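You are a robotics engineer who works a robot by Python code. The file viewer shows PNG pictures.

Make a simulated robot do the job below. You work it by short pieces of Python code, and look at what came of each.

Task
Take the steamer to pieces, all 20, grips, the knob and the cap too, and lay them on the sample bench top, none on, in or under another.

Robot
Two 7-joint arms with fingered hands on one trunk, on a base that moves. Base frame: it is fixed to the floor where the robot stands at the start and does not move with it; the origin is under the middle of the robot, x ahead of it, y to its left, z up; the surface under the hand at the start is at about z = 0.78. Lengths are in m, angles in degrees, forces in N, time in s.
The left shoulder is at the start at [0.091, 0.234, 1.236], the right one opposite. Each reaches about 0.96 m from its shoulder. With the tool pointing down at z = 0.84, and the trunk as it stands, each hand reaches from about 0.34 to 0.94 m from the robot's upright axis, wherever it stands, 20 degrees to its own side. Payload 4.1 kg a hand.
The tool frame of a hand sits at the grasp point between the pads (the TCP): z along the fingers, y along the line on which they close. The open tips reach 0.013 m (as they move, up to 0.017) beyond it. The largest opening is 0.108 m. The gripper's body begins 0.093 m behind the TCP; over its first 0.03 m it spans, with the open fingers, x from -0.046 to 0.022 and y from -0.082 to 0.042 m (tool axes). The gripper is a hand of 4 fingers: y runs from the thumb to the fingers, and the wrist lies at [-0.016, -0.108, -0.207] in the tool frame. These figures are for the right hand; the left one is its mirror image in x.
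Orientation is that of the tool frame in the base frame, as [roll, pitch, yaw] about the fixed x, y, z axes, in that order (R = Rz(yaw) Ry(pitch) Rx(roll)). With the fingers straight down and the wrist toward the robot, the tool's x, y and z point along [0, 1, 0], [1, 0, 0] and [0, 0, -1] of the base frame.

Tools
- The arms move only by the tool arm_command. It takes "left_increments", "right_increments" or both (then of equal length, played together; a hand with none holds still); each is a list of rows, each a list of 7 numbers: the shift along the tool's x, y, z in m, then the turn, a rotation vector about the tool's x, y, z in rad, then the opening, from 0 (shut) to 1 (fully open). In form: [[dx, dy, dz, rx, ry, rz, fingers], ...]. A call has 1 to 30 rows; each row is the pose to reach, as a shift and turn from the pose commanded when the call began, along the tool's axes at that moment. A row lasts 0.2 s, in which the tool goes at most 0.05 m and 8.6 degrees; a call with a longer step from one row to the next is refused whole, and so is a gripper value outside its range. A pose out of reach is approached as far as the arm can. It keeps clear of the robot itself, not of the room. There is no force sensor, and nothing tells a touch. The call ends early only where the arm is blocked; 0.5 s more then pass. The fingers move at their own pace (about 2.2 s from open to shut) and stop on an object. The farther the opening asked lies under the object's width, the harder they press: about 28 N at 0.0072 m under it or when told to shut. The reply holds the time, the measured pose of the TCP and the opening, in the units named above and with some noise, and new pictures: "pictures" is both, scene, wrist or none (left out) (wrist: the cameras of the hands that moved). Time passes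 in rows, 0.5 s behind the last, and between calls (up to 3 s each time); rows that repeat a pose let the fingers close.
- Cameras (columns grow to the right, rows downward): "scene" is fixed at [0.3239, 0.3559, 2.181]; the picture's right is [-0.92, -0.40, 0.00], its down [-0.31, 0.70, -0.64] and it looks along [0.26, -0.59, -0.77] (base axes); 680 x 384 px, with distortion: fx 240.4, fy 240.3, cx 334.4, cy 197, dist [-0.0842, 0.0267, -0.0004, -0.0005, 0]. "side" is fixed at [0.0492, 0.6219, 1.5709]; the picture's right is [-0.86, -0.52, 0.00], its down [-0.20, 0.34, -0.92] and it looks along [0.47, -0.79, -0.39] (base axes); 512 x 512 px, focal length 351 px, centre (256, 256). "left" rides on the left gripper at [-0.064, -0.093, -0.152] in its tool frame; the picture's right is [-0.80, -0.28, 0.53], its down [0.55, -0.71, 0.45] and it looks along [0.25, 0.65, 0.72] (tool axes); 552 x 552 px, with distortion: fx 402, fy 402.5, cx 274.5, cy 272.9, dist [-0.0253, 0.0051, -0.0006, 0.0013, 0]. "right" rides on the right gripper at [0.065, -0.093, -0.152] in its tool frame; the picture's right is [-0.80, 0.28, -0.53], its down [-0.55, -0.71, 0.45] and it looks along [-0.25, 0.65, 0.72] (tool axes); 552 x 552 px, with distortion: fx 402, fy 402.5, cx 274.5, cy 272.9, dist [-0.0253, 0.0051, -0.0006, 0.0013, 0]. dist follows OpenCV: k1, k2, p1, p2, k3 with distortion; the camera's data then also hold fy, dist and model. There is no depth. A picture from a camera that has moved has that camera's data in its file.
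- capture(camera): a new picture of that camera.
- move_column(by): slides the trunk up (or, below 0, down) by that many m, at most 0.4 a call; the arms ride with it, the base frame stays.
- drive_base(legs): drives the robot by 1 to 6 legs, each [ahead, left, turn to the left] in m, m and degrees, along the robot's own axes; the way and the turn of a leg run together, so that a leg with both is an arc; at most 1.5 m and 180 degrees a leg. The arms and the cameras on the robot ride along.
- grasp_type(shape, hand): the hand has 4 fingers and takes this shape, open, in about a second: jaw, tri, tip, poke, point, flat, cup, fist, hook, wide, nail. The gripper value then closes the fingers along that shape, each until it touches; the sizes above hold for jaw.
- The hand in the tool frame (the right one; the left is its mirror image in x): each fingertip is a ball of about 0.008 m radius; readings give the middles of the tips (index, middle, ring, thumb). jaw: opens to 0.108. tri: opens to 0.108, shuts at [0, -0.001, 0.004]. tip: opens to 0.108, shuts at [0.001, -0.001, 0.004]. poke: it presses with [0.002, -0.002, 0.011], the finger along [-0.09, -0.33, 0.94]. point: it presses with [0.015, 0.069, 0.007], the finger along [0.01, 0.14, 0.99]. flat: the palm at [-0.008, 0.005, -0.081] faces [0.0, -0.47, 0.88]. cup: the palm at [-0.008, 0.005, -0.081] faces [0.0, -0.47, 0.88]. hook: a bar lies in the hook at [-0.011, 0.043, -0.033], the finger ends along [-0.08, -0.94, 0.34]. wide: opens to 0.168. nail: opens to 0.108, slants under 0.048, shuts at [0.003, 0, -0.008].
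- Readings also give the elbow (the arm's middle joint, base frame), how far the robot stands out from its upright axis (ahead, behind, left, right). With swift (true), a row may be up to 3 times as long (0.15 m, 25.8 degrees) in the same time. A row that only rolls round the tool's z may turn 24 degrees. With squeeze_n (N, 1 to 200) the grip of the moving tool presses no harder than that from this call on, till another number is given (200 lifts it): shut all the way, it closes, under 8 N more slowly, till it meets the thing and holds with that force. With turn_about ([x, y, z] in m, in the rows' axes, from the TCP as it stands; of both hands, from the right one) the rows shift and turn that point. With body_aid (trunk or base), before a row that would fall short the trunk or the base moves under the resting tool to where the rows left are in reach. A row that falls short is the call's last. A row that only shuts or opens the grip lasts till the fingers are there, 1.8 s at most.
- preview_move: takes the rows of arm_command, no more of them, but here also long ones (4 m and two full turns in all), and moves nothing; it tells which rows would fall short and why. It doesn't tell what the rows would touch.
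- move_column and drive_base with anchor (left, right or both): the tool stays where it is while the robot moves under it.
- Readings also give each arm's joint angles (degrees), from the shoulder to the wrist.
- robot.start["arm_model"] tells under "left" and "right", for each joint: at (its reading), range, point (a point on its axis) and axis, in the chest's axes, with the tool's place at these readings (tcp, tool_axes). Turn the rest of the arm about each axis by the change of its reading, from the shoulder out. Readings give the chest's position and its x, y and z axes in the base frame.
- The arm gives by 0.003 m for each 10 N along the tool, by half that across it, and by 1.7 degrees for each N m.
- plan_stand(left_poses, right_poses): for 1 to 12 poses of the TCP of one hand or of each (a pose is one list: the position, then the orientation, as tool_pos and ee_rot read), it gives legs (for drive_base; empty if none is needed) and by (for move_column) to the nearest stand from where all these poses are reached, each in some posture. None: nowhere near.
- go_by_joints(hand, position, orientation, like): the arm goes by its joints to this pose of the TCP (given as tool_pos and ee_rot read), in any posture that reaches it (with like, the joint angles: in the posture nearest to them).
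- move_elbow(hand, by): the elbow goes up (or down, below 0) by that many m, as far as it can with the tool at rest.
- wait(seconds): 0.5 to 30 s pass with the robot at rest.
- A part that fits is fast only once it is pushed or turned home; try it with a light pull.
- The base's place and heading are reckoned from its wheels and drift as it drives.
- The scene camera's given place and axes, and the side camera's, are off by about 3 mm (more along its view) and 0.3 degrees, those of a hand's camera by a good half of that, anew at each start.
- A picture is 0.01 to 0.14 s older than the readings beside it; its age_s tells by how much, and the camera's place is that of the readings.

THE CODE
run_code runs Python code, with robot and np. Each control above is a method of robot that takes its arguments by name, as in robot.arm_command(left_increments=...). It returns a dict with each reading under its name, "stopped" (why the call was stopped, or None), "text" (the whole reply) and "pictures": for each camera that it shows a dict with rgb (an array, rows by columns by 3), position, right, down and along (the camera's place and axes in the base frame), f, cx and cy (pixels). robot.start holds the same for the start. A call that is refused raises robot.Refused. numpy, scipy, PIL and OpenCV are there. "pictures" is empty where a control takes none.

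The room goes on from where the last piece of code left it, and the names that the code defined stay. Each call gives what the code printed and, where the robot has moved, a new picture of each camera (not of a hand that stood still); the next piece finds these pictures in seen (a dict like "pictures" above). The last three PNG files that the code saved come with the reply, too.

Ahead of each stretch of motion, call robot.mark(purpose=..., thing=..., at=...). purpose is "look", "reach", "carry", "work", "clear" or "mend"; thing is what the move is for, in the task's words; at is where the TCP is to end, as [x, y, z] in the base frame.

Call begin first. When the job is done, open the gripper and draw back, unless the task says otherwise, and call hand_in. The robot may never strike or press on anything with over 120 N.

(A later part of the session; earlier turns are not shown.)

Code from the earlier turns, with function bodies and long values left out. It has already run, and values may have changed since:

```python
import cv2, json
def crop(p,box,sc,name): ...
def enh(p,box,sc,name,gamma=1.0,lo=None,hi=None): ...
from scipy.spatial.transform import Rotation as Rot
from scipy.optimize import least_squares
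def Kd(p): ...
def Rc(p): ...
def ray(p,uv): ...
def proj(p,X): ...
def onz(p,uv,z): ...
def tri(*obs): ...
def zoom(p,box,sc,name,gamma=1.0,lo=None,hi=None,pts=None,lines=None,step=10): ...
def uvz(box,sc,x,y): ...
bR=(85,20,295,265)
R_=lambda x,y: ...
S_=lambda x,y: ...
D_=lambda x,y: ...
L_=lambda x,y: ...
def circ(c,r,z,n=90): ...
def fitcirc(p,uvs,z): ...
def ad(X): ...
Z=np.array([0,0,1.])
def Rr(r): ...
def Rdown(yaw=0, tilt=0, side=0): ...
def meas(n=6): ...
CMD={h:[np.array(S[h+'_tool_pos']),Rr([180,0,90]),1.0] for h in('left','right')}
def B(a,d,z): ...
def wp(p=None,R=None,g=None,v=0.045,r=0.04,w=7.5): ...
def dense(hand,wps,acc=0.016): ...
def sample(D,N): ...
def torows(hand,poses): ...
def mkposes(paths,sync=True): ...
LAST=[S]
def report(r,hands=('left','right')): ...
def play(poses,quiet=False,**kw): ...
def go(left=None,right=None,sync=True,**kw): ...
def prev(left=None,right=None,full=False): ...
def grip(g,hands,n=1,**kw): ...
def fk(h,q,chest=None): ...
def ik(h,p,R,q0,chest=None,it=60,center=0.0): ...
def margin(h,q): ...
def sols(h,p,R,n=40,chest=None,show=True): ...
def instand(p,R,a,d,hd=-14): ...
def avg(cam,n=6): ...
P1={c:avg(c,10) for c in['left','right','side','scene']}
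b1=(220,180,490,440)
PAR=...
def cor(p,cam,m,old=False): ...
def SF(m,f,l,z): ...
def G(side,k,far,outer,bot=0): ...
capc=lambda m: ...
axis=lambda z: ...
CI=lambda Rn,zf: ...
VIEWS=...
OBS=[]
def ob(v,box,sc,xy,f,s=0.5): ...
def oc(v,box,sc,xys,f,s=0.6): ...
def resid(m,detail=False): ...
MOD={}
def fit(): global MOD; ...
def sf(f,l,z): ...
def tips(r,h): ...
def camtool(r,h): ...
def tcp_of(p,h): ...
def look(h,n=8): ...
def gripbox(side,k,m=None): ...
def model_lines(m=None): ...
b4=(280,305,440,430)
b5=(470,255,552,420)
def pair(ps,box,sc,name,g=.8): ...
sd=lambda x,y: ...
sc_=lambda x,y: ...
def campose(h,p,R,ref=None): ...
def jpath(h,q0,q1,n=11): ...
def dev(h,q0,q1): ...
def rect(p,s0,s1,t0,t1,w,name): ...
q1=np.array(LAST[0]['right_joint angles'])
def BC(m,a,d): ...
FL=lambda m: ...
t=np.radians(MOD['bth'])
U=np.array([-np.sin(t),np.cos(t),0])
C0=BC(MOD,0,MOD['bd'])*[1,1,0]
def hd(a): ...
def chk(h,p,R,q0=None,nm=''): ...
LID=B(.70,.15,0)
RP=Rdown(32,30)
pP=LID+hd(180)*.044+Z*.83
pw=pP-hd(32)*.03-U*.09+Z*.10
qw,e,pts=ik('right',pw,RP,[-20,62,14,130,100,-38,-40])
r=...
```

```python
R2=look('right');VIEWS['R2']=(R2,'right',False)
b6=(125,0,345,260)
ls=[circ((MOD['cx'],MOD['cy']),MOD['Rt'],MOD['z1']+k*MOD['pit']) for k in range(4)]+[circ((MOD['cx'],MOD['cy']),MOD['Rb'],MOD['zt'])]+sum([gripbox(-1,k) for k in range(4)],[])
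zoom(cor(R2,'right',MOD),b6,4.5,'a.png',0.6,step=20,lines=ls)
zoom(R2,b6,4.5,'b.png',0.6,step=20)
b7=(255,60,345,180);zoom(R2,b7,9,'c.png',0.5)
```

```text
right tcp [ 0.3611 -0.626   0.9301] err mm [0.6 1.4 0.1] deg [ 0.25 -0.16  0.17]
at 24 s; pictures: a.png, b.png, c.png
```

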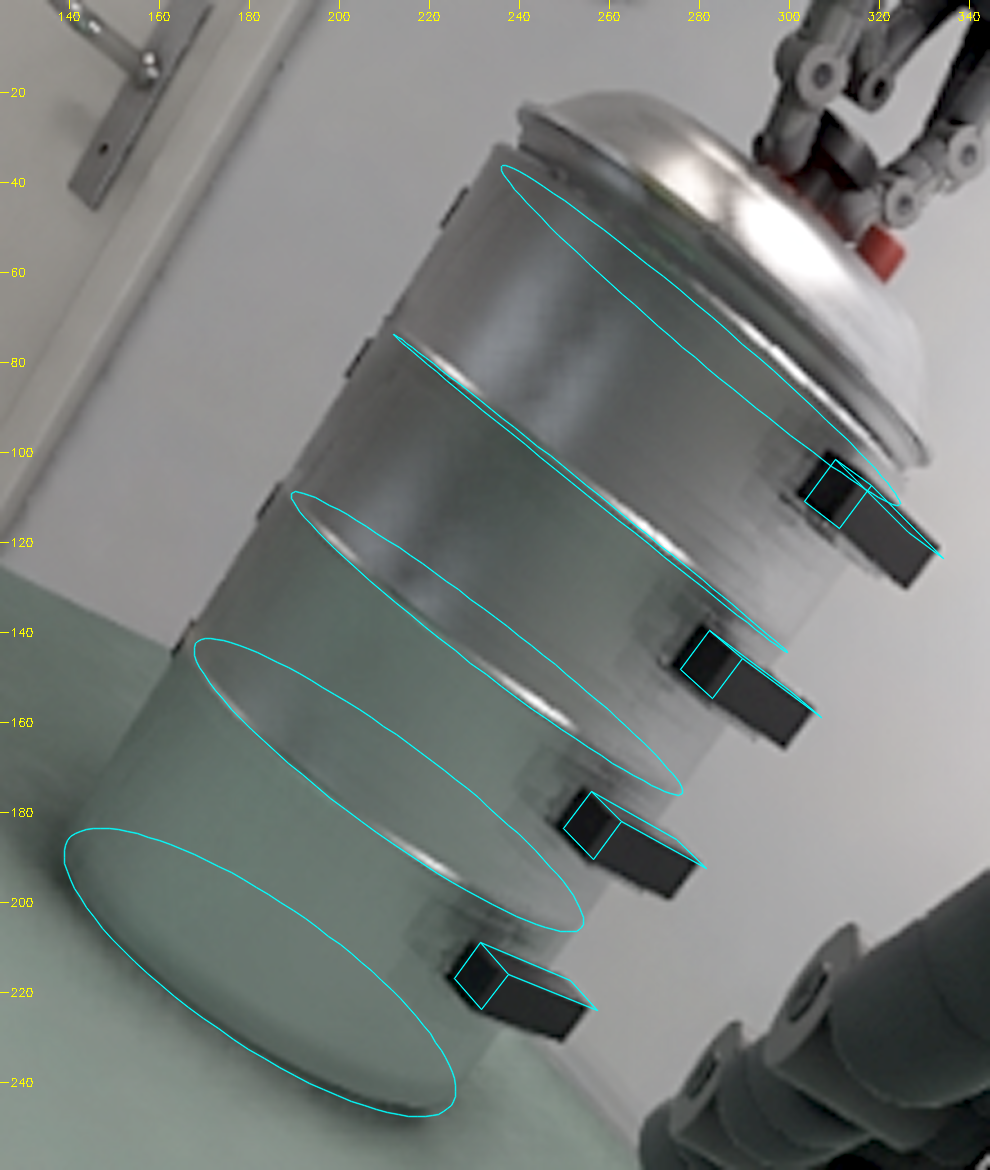

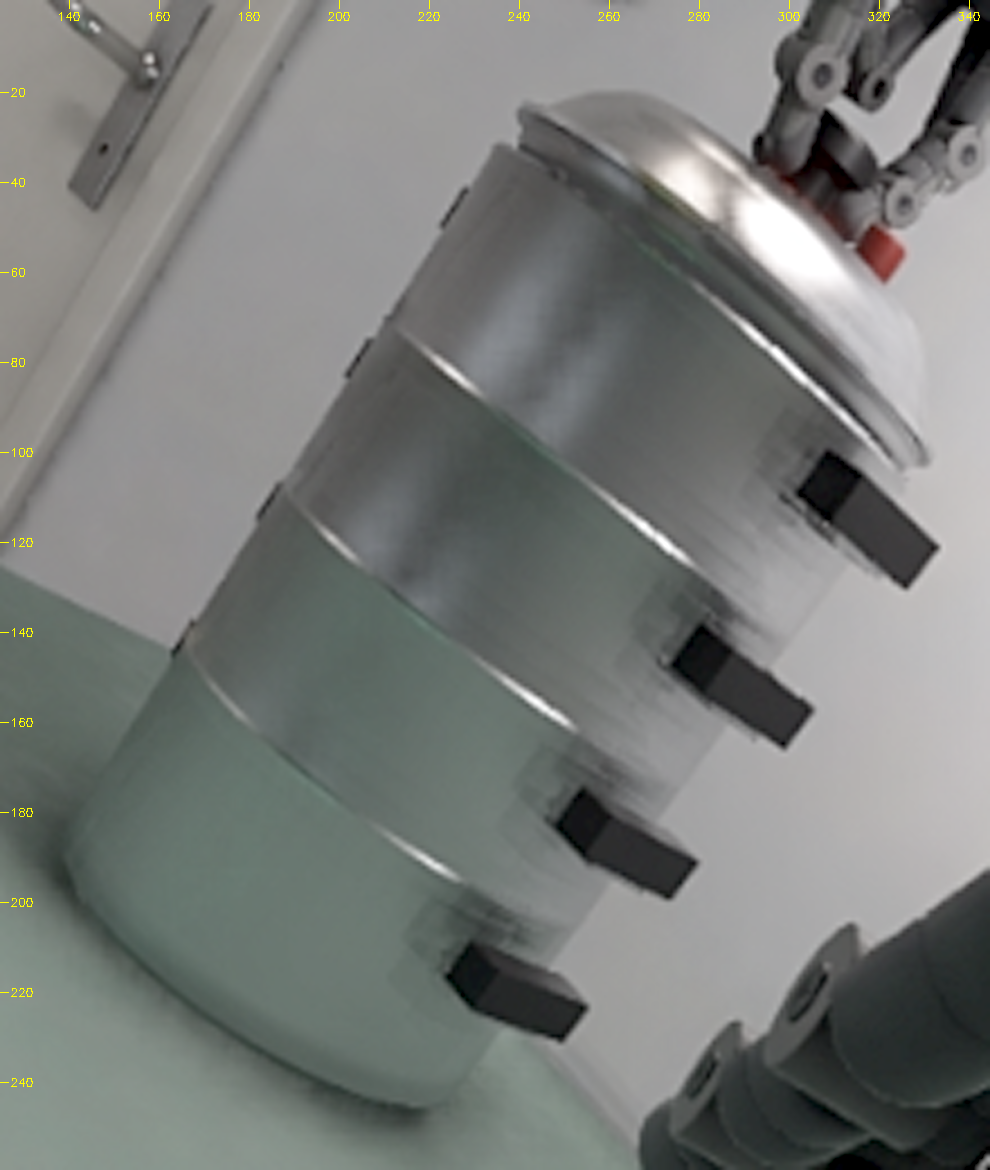

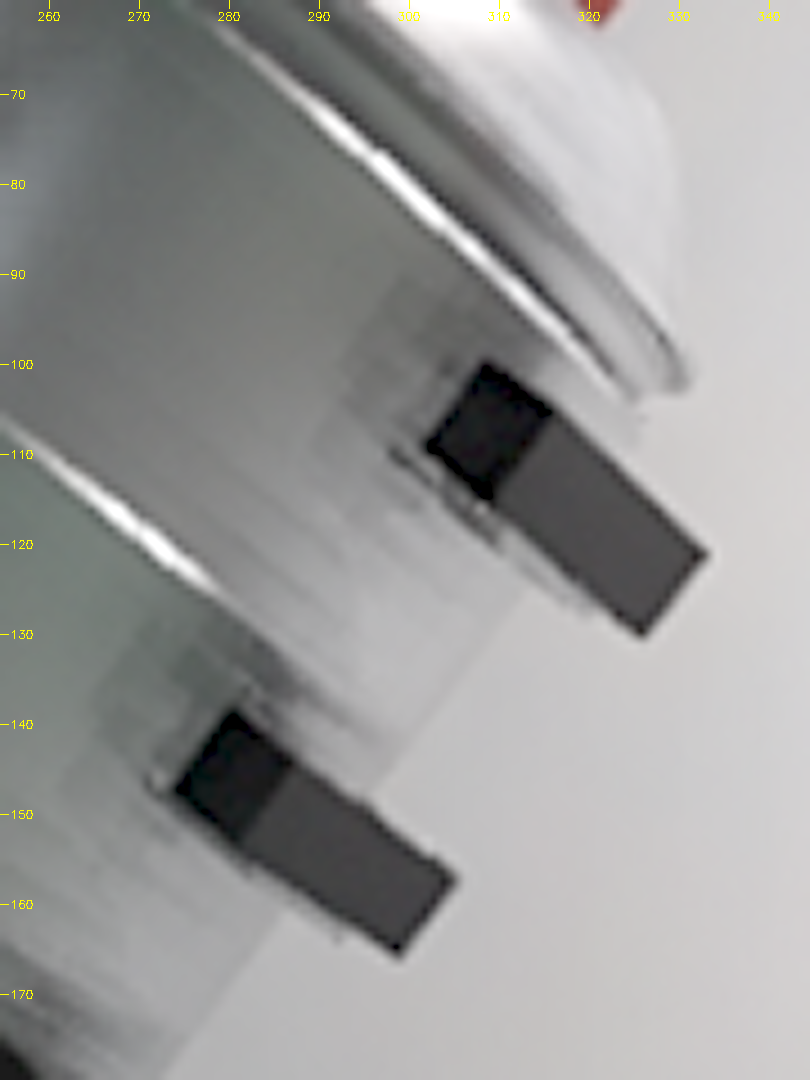

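```python
for xy,f in[((487,359),G(-1,0,0,0)),((554,411),G(-1,0,0,1)),((710,553),G(-1,0,1,1)),((643,638),G(-1,0,1,1,1)),((423,444),G(-1,0,0,0,1)),((232,707),G(-1,1,0,0)),((459,880),G(-1,1,1,1)),((400,960),G(-1,1,1,1,1)),((173,790),G(-1,1,0,0,1))]: ob('R2',b7,9,xy,f)
for xy,f in[((583,787),G(-1,2,0,0)),((698,862),G(-1,2,1,1)),((670,899),G(-1,2,1,1,1)),((473,939),G(-1,3,0,0)),((588,1008),G(-1,3,1,1)),((563,1041),G(-1,3,1,1,1)),((446,975),G(-1,3,0,0,1))]: ob('R2',b6,4.5,xy,f)
oc('R2',b6,4.5,[(80,895),(130,955),(200,1015),(290,1072),(370,1102),(420,1108)],CI('Rb','zt'),1.2)
def cor2(v,m):
    p,c,o=VIEWS[v];q=cor(p,c,m,o)
    if v+'x' in m:
        q['position']=q['position']+np.array([m[v+k] for k in'xyz']);Rm=Rot.from_rotvec(np.radians([m[v+'r'+k] for k in'xyz'])).as_matrix()@Rc(q);q['right'],q['down'],q['along']=Rm
    return q
def addview(v):
    for k in'xyz': PAR[v+k]=(0,.0006);PAR[v+'r'+k]=(0,.07)
for v in('R0','L0','L1','R1','L2','R2'): addview(v)
def resid(m,detail=False):
    V={k:cor2(k,m) for k in VIEWS};out=[]
    for v,k,uv,f,s in OBS:
        p=V[v]
        if k=='p': e=(proj(p,f(m))[0]-uv)/s
        else:
            c,r_=f(m);X=np.array([onz(p,u,c[2]) for u in uv]);d=X-c;n=np.linalg.norm(d,axis=1)
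            e=np.linalg.norm(proj(p,c+d/n[:,None]*r_)-uv,axis=1)*np.sign(n-r_)/s
        out.append(e)
        if detail and np.abs(e).max()>2: print(v,k,np.round(uv.ravel()[:2]),np.round(e,1))
    return np.concatenate(out)
fit()
robot.mark(purpose='carry',thing='lid',at=(LID+Z*.85).tolist())
p0=CMD['left'][0]
r=go(left=[wp(p0+Z*.04,v=.015,r=.015),wp(B(.52,.19,1.165),Rdown(-35),v=.035,r=.08),wp(B(.63,.16,.90),Rdown(-55),v=.04,r=.05),wp(LID+Z*.878,v=.025)])
print(tips(r,'left'))
```

```text
cx 0.7898±0.0015; cy -0.2779±0.0016; th -15.2806±0.1687; zt 0.7864±0.0021; Rl 0.0909±0.0004; zl 1.0730±0.0016; Rt 0.0884±0.0010; z1 0.8746±0.0024; gi 0.1043±0.0004; go 0.1227±0.0004; gl 0.0252±0.0001; gz 1.0590±0.0015; pit 0.0646±0.0002; gh 0.0157±0.0003; capr 0.0498±0.0003; capt 0.0001±0.0005; capz 1.1121±0.0016; capR 0.0078±0.0001; kz 1.1337±0.0015; kR 0.0170±0.0002; cR 0.0239±0.0002; cz 1.1059±0.0015; ox 0.0029±0.0015; oy -0.0011±0.0024; oth -0.0425±0.1670; leftpx 0.0001±0.0013; leftrx 0.0677±0.1114; leftpy 0.0016±0.0015; leftry 0.0790±0.0932; leftpz -0.0004±0.0013; leftrz 0.0206±0.1079; rightpx 0.0026±0.0017; rightrx 0.1571±0.1180; rightpy 0.0006±0.0014; rightry -0.1636±0.1049; rightpz 0.0011±0.0013; rightrz 0.1193±0.0966; scenepx 0.0013±0.0036; scenerx 0.2546±0.1724; scenepy 0.0024±0.0038; scenery -0.2100±0.1637; scenepz -0.0001±0.0037; scenerz -0.0137±0.2400; sidepx -0.0018±0.0035; siderx 0.0309±0.1719; sidepy 0.0004±0.0035; sidery -0.0715±0.1675; sidepz -0.0002±0.0035; siderz -0.2177±0.2397; Cx 1.0577±0.0027; Cy 0.0440±0.0025; bth -14.6741±0.2642; bw 1.2173±0.0062; bd 0.5940±0.0036; Rb 0.0898±0.0009; R0x -0.0001±0.0006; R0rx -0.0509±0.0644; R0y 0.0003±0.0006; R0ry 0.0295±0.0622; R0z 0.0004±0.0006; R0rz 0.0278±0.0644; L0x 0.0002±0.0006; L0rx -0.0465±0.0684; L0y -0.0003±0.0006;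 L0ry 0.0081±0.0630; L0z 0.0007±0.0006; L0rz 0.0050±0.0663; L1x -0.0000±0.0005; L1rx 0.0384±0.0640; L1y 0.0005±0.0005; L1ry 0.0074±0.0593; L1z -0.0002±0.0005; L1rz -0.0075±0.0628; R1x -0.0000±0.0006; R1rx 0.0692±0.0682; R1y -0.0004±0.0006; R1ry -0.0393±0.0632; R1z -0.0003±0.0006; R1rz -0.0038±0.0652; L2x -0.0002±0.0005; L2rx 0.0185±0.0672; L2y 0.0000±0.0005; L2ry -0.0025±0.0658; L2z -0.0004±0.0005; L2rz 0.0060±0.0650; R2x 0.0002±0.0006; R2rx 0.0100±0.0643; R2y -0.0001±0.0006; R2ry -0.0162±0.0628; R2z 0.0000±0.0006; R2rz -0.0044±0.0647
L0 p [519. 164.] [-0.4 -2.4]
L2 c [342. 338.] [ 1.  -0.6 -1.6 -0.2  1.5  2.2  0.4 -1.5  0.1]
L1 c [360. 418.] [ 3.3  1.   1.2  1.6  0.4 -0.1  0. ]
rms 0.740457138978369
left t 29.2 pos [ 0.4496 -0.5229  0.8783] err mm [-2.8  1.4  0.3] deg [0.2 0.1 0.2] w 0.0156 q [67.8, 7.9, -82.8, 101.0, 30.2, -74.0, 72.1] elb [0.4981, -0.0955, 1.0785]
left tips tool [[-0.0094, 0.0081, 0.0013], [0.0055, 0.0137, 0.0033], [0.0272, -0.0049, -0.0707], [-0.0002, -0.0181, 0.0026]]
[[ 0.4466 -0.5349  0.877 ]
 [ 0.462  -0.5309  0.875 ]
 [ 0.4691 -0.5034  0.949 ]
 [ 0.439  -0.5082  0.8758]]
at 29 s; pictures: scene, left, side
```

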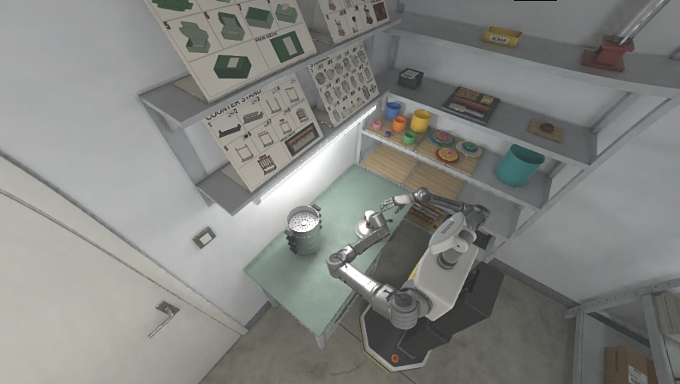

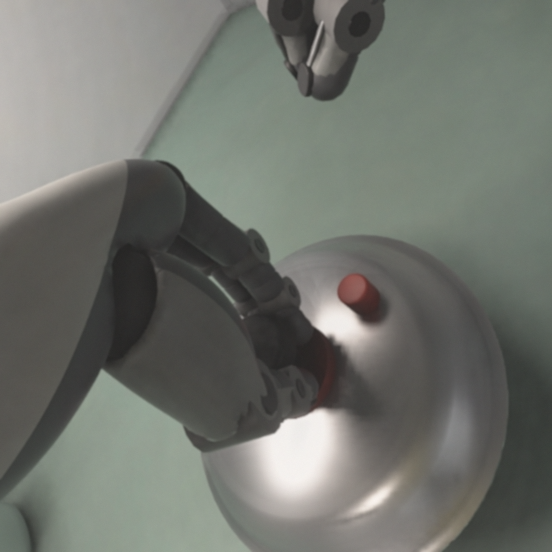

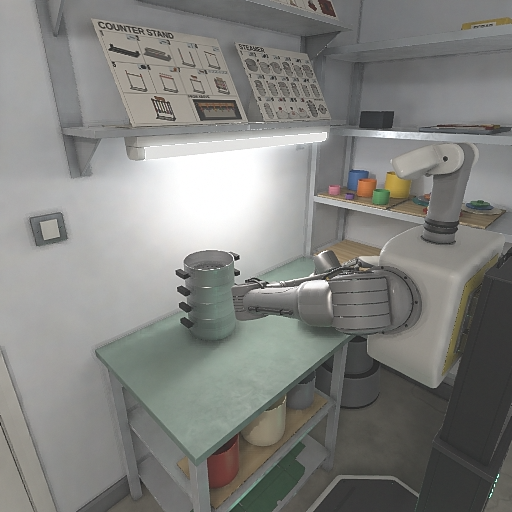

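```python
R3=look('right');L3=look('left')
zoom(R3,(0,60,400,480),2.5,'a.png',0.6,step=20)
zoom(L3,(190,220,552,552),3,'b.png',0.7,step=20)
zoom(avg('scene'),(275,195,335,265),14,'c.png',1.3)
```

```text
right tcp [ 0.3612 -0.6261  0.9304] err mm [0.7 1.3 0.4] deg [ 0.09 -0.19  0.27]
left tcp [ 0.4492 -0.5238  0.8788] err mm [-3.2  0.5  0.8] deg [0.19 0.13 0.2 ]
at 29 s; pictures: a.png, b.png, c.png
```

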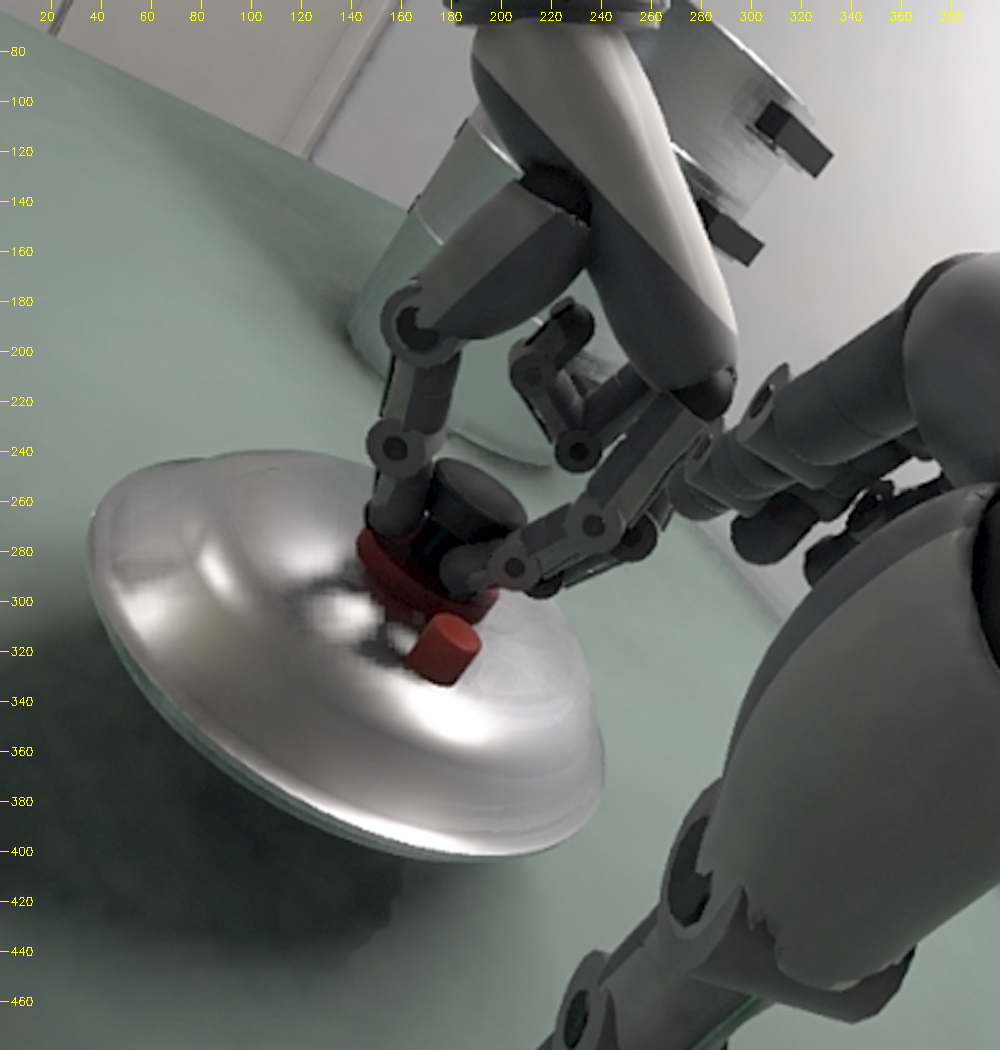

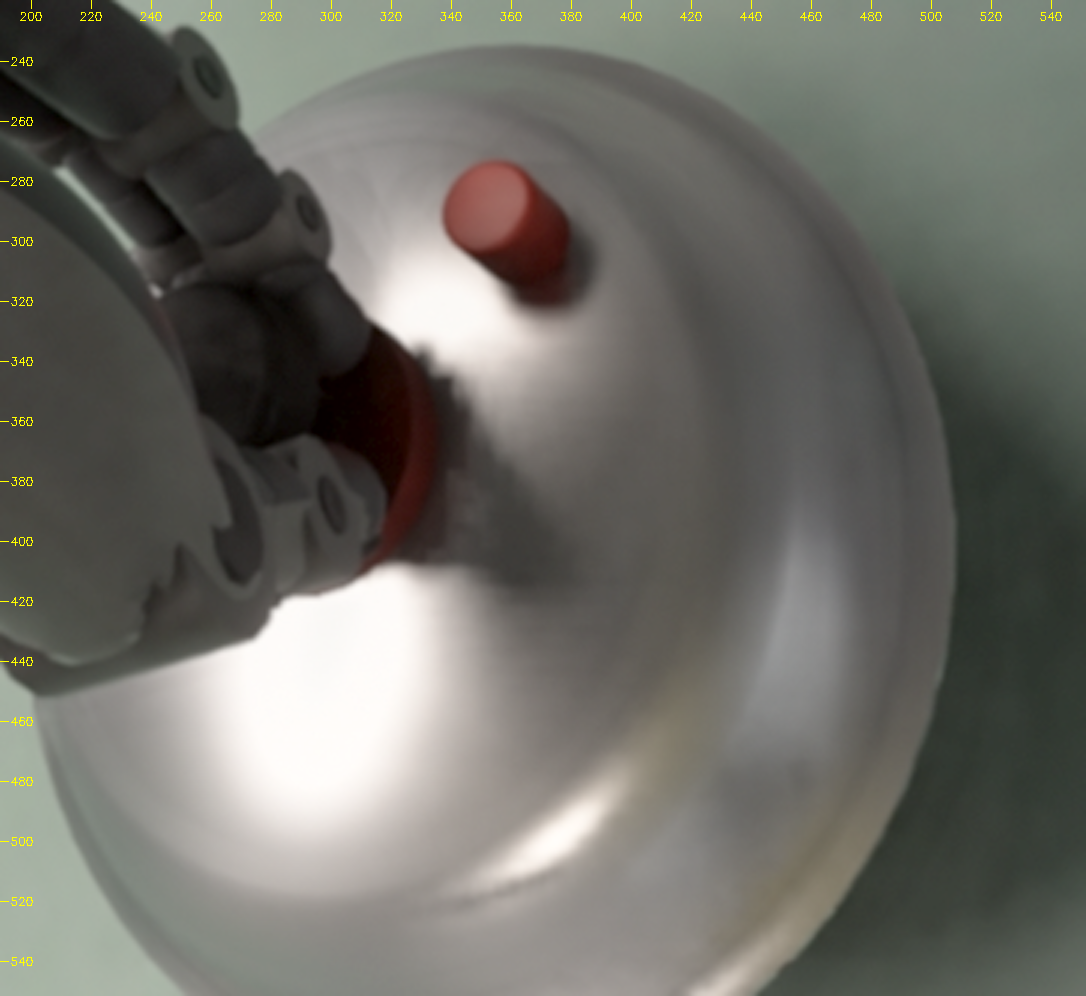

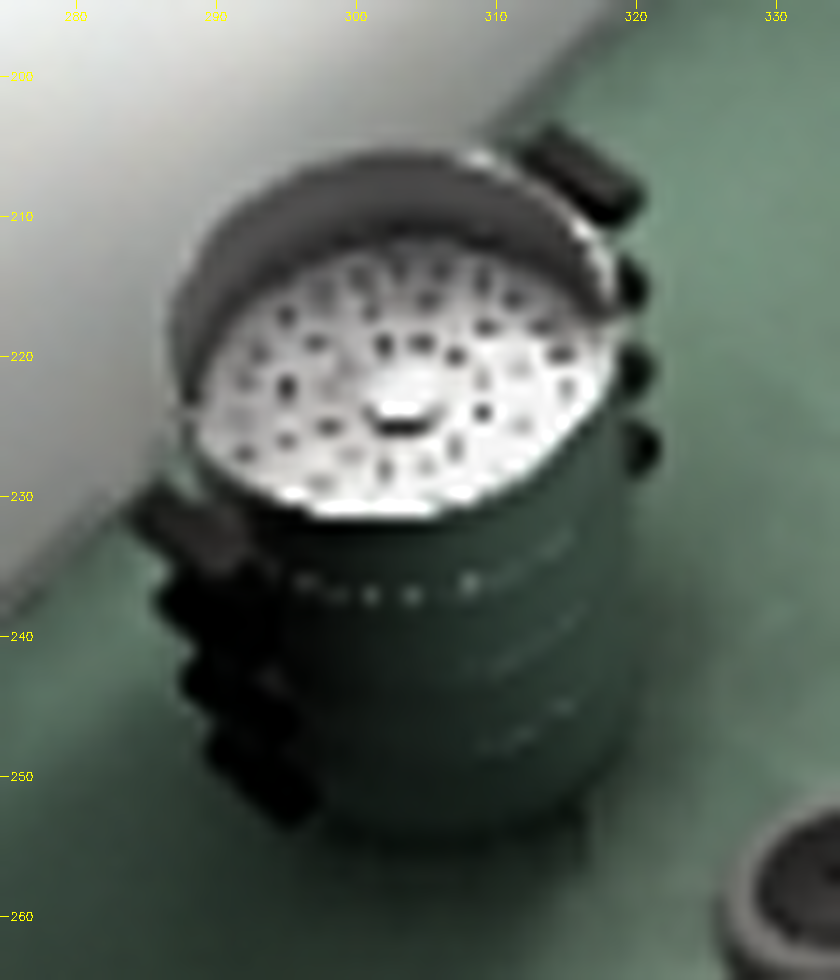

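```python
def fit3d(obs,c0,R,freeR=False,flat=False):
    def f(x):
        n=np.array([0,0,1.]) if flat else np.array([x[3],x[4],1.]);n/=np.linalg.norm(n);c=x[:3];r_=x[5] if freeR else R;out=[]
        for p,uvs in obs:
            for uv in uvs:
                o,v=ray(p,uv);X=o+v*((c-o)@n)/(v@n);d=X-c;m=np.linalg.norm(d)
                out.append(np.linalg.norm(proj(p,c+d/m*r_)[0]-uv)*np.sign(m-r_))
        return np.r_[out,x[3]*1e-3,x[4]*1e-3,(x[5]-R)*1e-2]
    s=least_squares(f,[*c0,0,0,R],x_scale=[1,1,1,10,10,1]);return s.x,np.round(np.abs(s.fun).max(),2)
def uvs(box,sc,xys): return [np.array(uvz(box,sc,*q)) for q in xys]
R3c=cor(R3,'right',MOD);L3c=cor(L3,'left',MOD)
oR=uvs((0,60),2.5,[(92,515),(88,570),(130,655),(220,745),(330,815),(440,852),(520,855),(585,820),(604,770),(130,472)])
oL=uvs((190,220),3,[(270,122),(400,60),(520,44),(680,80),(820,180),(920,340),(956,540),(925,730),(850,880),(770,975),(36,700),(80,850),(170,975)])
x,e=fit3d([(R3c,oR),(L3c,oL)],[.45,-.523,.83],.0909);print(x,e,'tilt',np.degrees(np.hypot(x[3],x[4])),'toward',np.degrees(np.arctan2(x[4],x[3])))
print('cap',tri((R3c,uvz((0,60),2.5,456,636)),(L3c,uvz((190,220),3,487,205))))
print('knob',tri((R3c,uvz((0,60),2.5,480,496)),(L3c,uvz((190,220),3,195,365))))
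```

```text
[ 0.4527 -0.5204  0.8341  0.068   0.031   0.0909] 2.08 tilt 4.280811067888906 toward 24.534713365874694
cap (array([ 0.4212, -0.5563,  0.8756]), [0.0002, 0.0002])
knob (array([ 0.4517, -0.5215,  0.8961]), [0.0009, 0.0009])
at 29 s; pictures: none, as the robot has not moved
```

```python
r=robot.grasp_type(shape='poke',hand='right');print(r['right_fingertips'],r['right_width'])
TF=np.array(r['right_fingertips'])
LC=np.array([.452,-.521,0])
pP=LC+hd(-175)*.044+Z*(.822+.008)-RP.apply(TF[0])
print(pP)
robot.mark(purpose='carry',thing='lid',at=(CMD['left'][0]-Z*.036).tolist())
r=go(left=[wp(CMD['left'][0]-Z*.024,v=.015,r=0),wp(CMD['left'][0]-Z*.036,v=.004)],right=[wp(pP-hd(32)*.012+Z*.035,v=.03)])
print(tips(r,'left'),tips(r,'right'))
R3=look('right');L3=look('left')
zoom(R3,(100,150,500,552),2.5,'a.png',0.6,step=20)
zoom(L3,(190,120,552,552),2.5,'b.png',0.7,step=20)
```

```text
[[0.0015, 0.0047, 0.0041], [-0.0093, -0.0029, -0.0472], [-0.0274, -0.0076, -0.0545], [0.0064, -0.0013, -0.0394]] 0.0
[ 0.4038 -0.5294  0.8312]
left t 32.7 pos [ 0.4507 -0.5223  0.8424] err mm [-1.7  2.   0.4] deg [0.1 0.1 0.2] w 0.0127 q [64.7, 7.0, -85.2, 97.8, 26.8, -71.0, 71.9] elb [0.4915, -0.0892, 1.0574]
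right t 32.7 pos [ 0.3923 -0.5334  0.8666] err mm [-1.3  2.3  0.4] deg [ 0.1 -0.2  0.1] w 0.0 q [-17.1, 50.5, -6.9, 135.8, 68.4, -35.5, -24.2] elb [-0.1092, -0.6757, 0.9816]
left tips tool [[-0.0097, 0.0054, 0.0025], [0.0086, 0.0166, 0.0038], [0.0272, -0.0049, -0.0707], [0.0, -0.0145, 0.0008]]
right tips tool [[0.0032, -0.0002, 0.0022], [-0.0099, -0.0044, -0.0512], [-0.0275, -0.0085, -0.06], [0.0059, -0.0023, -0.0445]]
[[ 0.4459 -0.5323  0.8399]
 [ 0.4673 -0.5309  0.8386]
 [ 0.4702 -0.5027  0.9131]
 [ 0.4423 -0.5105  0.8416]] [[ 0.3914 -0.5302  0.8646]
 [ 0.3725 -0.5575  0.9086]
 [ 0.3751 -0.5766  0.9142]
 [ 0.3685 -0.5414  0.9039]]
right tcp [ 0.3945 -0.5338  0.8668] err mm [0.9 2.  0.6] deg [ 0.02 -0.13  0.23]
left tcp [ 0.4501 -0.5225  0.8429] err mm [-2.2  1.8  0.9] deg [0.12 0.17 0.29]
at 33 s; pictures: scene, right, left, side, a.png, b.png
```

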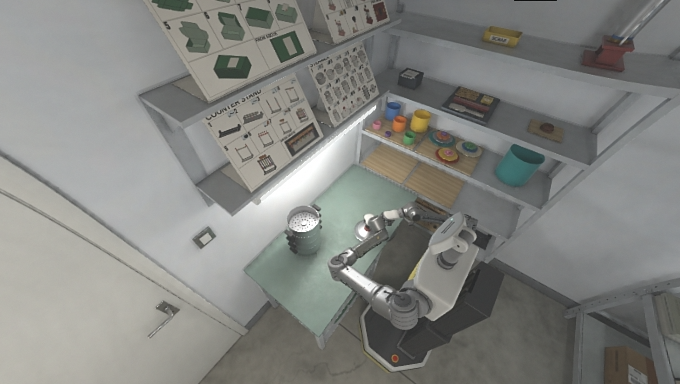

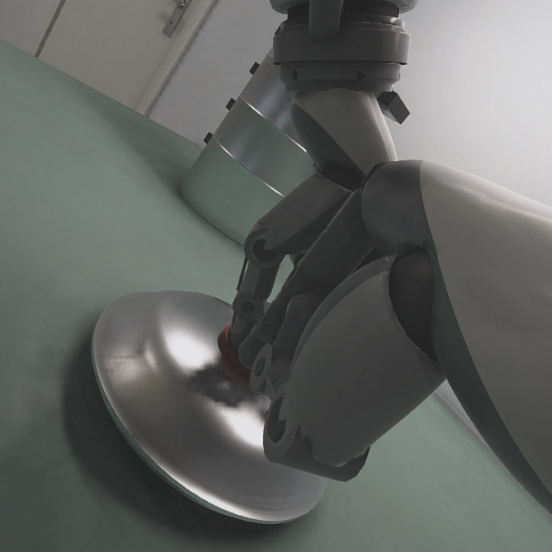

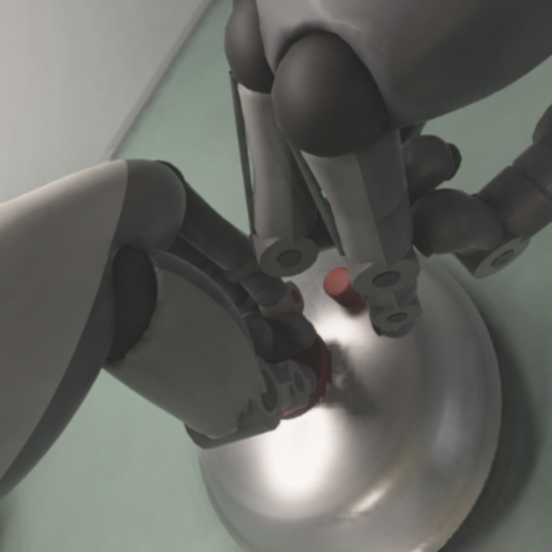

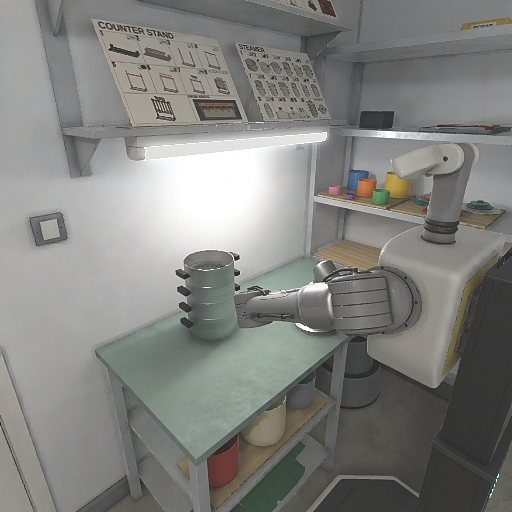

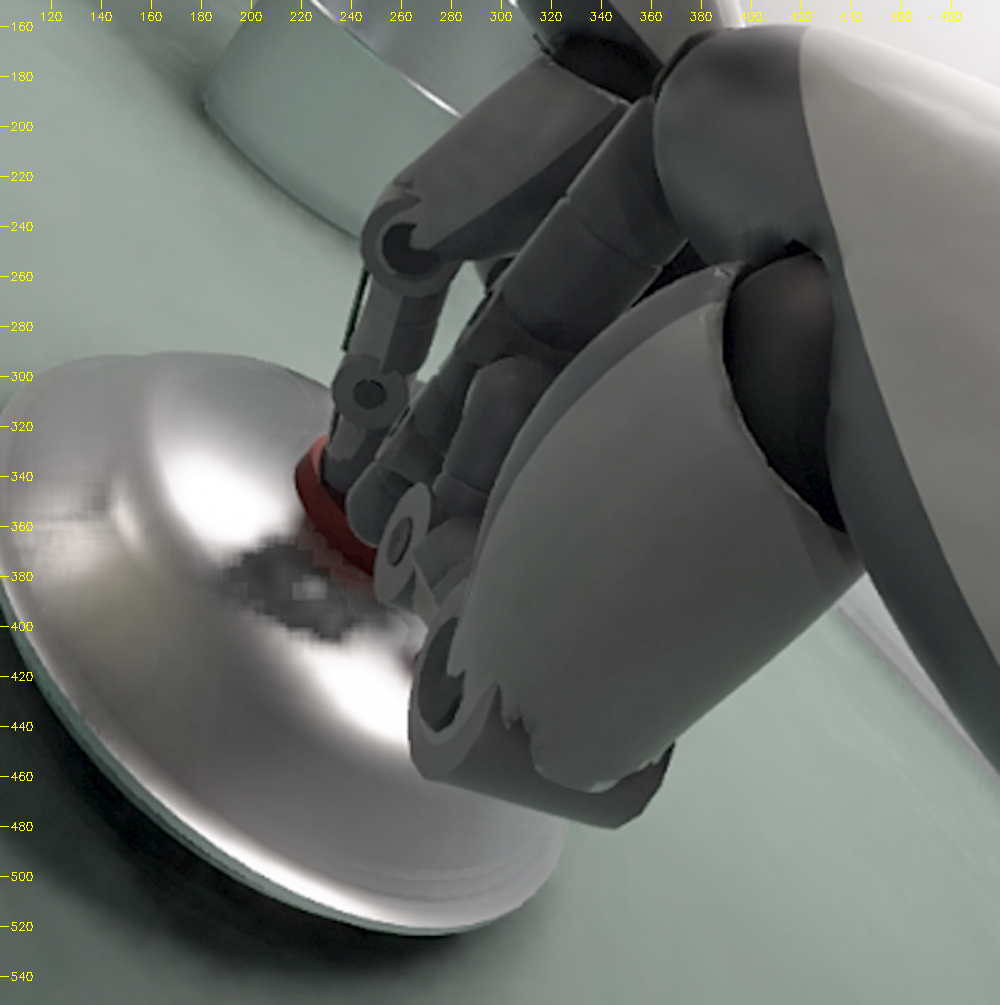

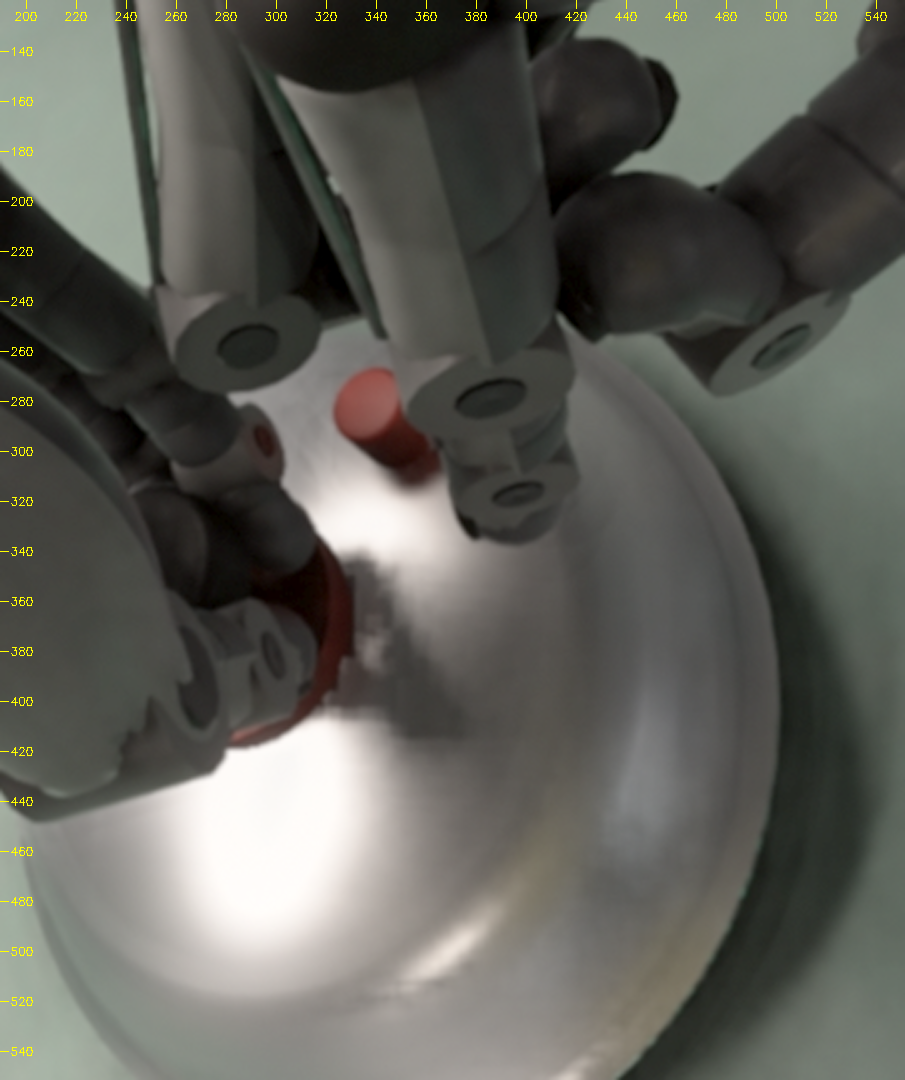

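```python
R3c=cor(R3,'right',MOD);L3c=cor(L3,'left',MOD)
def edgept(p,uv,dirv,w=4):
    g=cv2.GaussianBlur(p['rgb'].astype(np.float32),(0,0),.6);d=np.array(dirv,float);d/=np.linalg.norm(d);t=np.linspace(-w,w,81)
    q=(np.array(uv)[None]+t[:,None]*d).astype(np.float32);v=cv2.remap(g,q[None,:,0].copy(),q[None,:,1].copy(),cv2.INTER_CUBIC)[0]
    gr=np.linalg.norm(v[8:]-v[:-8],axis=1);return q[4:-4][np.argmax(gr)]
oR=uvs((100,150),2.5,[(40,370),(95,353),(5,590),(80,705),(200,830),(320,905),(420,928),(510,905),(560,850)])+[np.array([91.,340])]
oL=uvs((190,120),2.5,[(590,345),(690,455),(760,590),(779,700),(755,850),(690,1000),(640,1070),(28,880),(70,990),(125,1070)])
x,e=fit3d([(R3c,oR),(L3c,oL)],[.45,-.523,.80],.0909);print(x,e,'tilt',np.degrees(np.hypot(x[3],x[4])),'toward',np.degrees(np.arctan2(x[4],x[3])))
def circn(x,r,dz=0):
    n=np.array([x[3],x[4],1.]);n/=np.linalg.norm(n);a=np.cross(n,[0,1,0]);a/=np.linalg.norm(a);b=np.cross(n,a);t=np.linspace(0,2*np.pi,90)[:,None];return x[:3]+n*dz+r*(np.cos(t)*a+np.sin(t)*b)
zoom(R3c,(50,270,350,552),3.6,'a.png',0.5,step=20,lines=[circn(x,.0909),circn(x,.084,-.011)])
D3=avg('side');zoom(cor(D3,'side',MOD),(270,290,360,350),12,'b.png',.8,lines=[circn(x,.0909)])
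```

```text
[ 0.4559 -0.5164  0.7973  0.0931  0.008   0.0909] 3.85 tilt 5.353135296539304 toward 4.926278107550158
at 33 s; pictures: a.png, b.png
```

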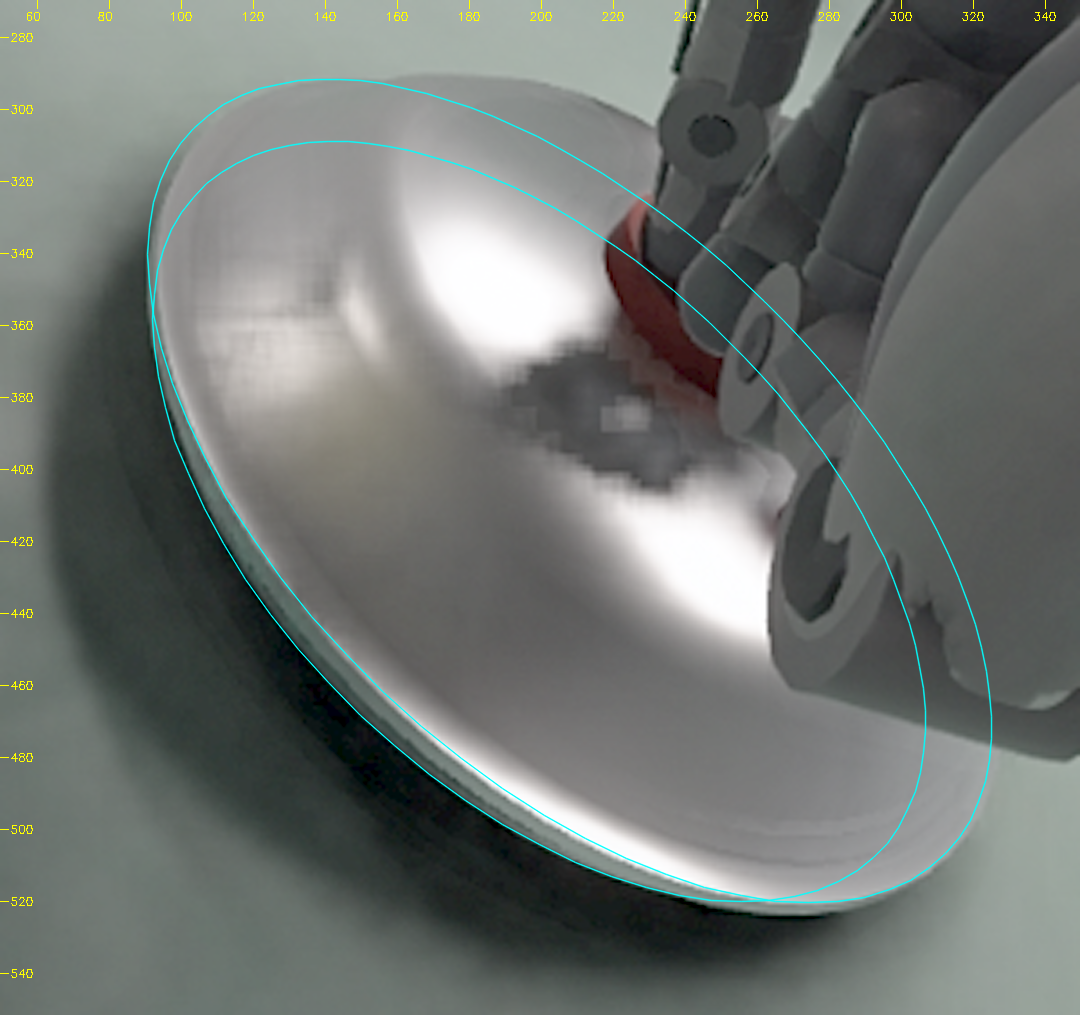

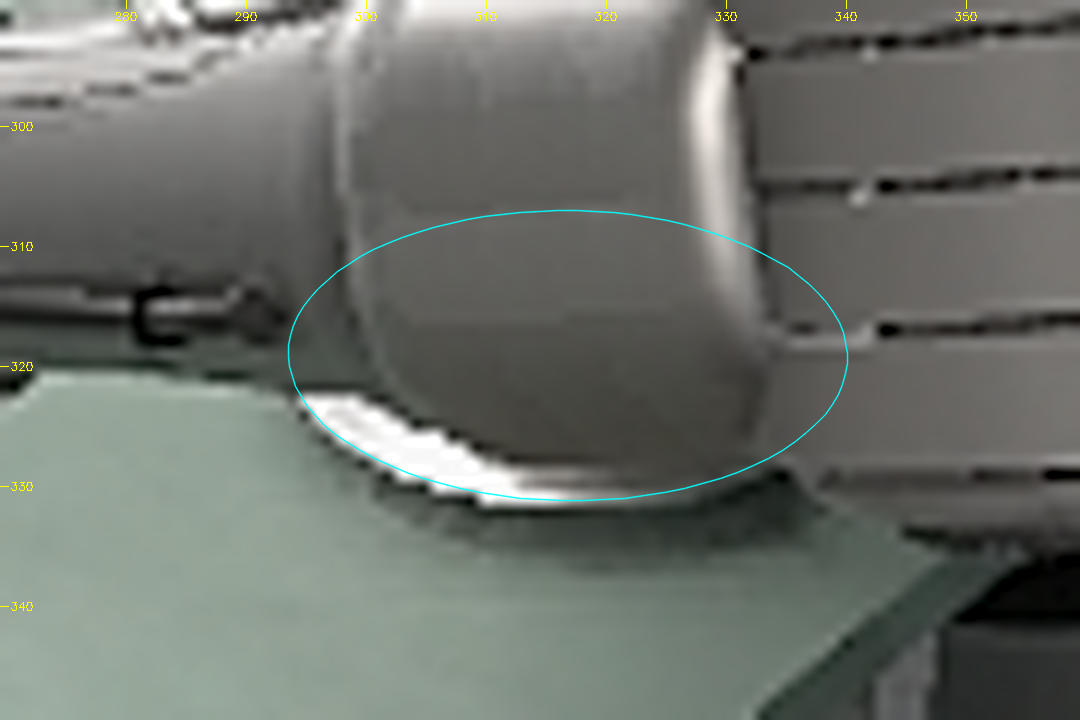

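```python
pr,Rr_=np.array(LAST[0]['right_tool_pos']),CMD['right'][1]
def ontoolx(p,uv,pr,Rt,x):
    o,v=ray(p,uv);o=Rt.inv().apply(o-pr);v=Rt.inv().apply(v);return o+v*(x-o[0])/v[0]
print('mid PIP',ontoolx(L3c,uvz((190,120),2.5,248,346),pr,Rr_,-.001))
print('idx PIP',ontoolx(L3c,uvz((190,120),2.5,490,397),pr,Rr_,.017))
print('idx DIP',ontoolx(L3c,uvz((190,120),2.5,517,493),pr,Rr_,.013))
Ra=avg('right',1)
# left hand's joints, from the earlier side view (plane of the index)
Rside=cor(R2,'right',MOD);pl=np.array([.4496,-.5229,.8783]);Rl=Rdown(-55)
for n,xy,xx in[('DIP',(514,567),-.018),('PIP',(593,525),-.018),('MCP',(710,390),-.018),('thIP',(395,447),-.009),('thMCP',(414,324),-.012)]: print(n,ontoolx(Rside,uvz((0,60),2.5,*xy),pl,Rl,xx))
```

```text
mid PIP [-0.001   0.0358 -0.0379]
idx PIP [ 0.017   0.0172 -0.0442]
idx DIP [ 0.013   0.0078 -0.0185]
DIP [-0.018   0.017  -0.0126]
PIP [-0.018   0.0281 -0.037 ]
MCP [-0.018   0.0309 -0.0889]
thIP [-0.009  -0.0297 -0.0208]
thMCP [-0.012  -0.0435 -0.0553]
at 33 s; pictures: none, as the robot has not moved
```

```python
RP=Rdown(30,42);TFp=np.array([.003,0,.0022])
pP=np.array([.405,-.514,.8235])-RP.apply(TFp)
chk('right',pP,RP)
robot.mark(purpose='work',thing='lid, hold it down',at=pP.tolist())
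r=go(left=[wp(CMD['left'][0]-Z*.006,v=.002)],right=[wp(pP+Z*.018-hd(30)*.002,RP,v=.015,r=.005),wp(pP,v=.004)],sync=False)
print(tips(r,'left'),tips(r,'right'))
R3=look('right');L3=look('left')
zoom(R3,(50,200,450,552),2.6,'a.png',0.6,step=20)
zoom(L3,(190,120,552,552),2.5,'b.png',0.7,step=20)
```

```text
right e 0.0 [-18.  48. -12. 127.  90. -21. -51.] m 17 elb [ 0.97 -0.36  0.97] wr [ 0.87 -0.04  0.91]
left t 35.2 pos [ 0.4497 -0.5221  0.8369] err mm [-2.7  2.2  0.9] deg [-0.  -0.3  0.2] w 0.0136 q [64.2, 6.8, -85.7, 97.1, 25.8, -70.4, 72.0] elb [0.484, -0.0952, 1.0554]
right t 35.2 pos [ 0.4062 -0.5181  0.8264] err mm [ 1.  -0.8  1.3] deg [ 0.1 -0.  -0.3] w 0.0 q [-18.5, 46.6, -11.0, 128.2, 87.9, -21.9, -49.8] elb [-0.1148, -0.6523, 0.9641]
left tips tool [[-0.0083, 0.0052, 0.0013], [0.0098, 0.0152, 0.0033], [0.0272, -0.0049, -0.0707], [-0.0001, -0.0169, 0.0009]]
right tips tool [[0.0028, -0.0011, 0.0032], [-0.0099, -0.0044, -0.0512], [-0.0275, -0.0085, -0.06], [0.0059, -0.0023, -0.0445]]
[[ 0.4459 -0.5311  0.8356]
 [ 0.4665 -0.5289  0.8337]
 [ 0.4688 -0.5024  0.9077]
 [ 0.4399 -0.5083  0.8359]] [[ 0.406  -0.515   0.8233]
 [ 0.3785 -0.5454  0.8614]
 [ 0.3794 -0.5651  0.8652]
 [ 0.3759 -0.5286  0.8579]]
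right tcp [ 0.406  -0.5169  0.826 ] err mm [0.8 0.4 0.8] deg [ 0.04  0.04 -0.19]
left tcp [ 0.4512 -0.5224  0.8376] err mm [-1.2  2.   1.6] deg [-0.09 -0.37  0.18]
at 35 s; pictures: scene, right, left, side, a.png, b.png
```

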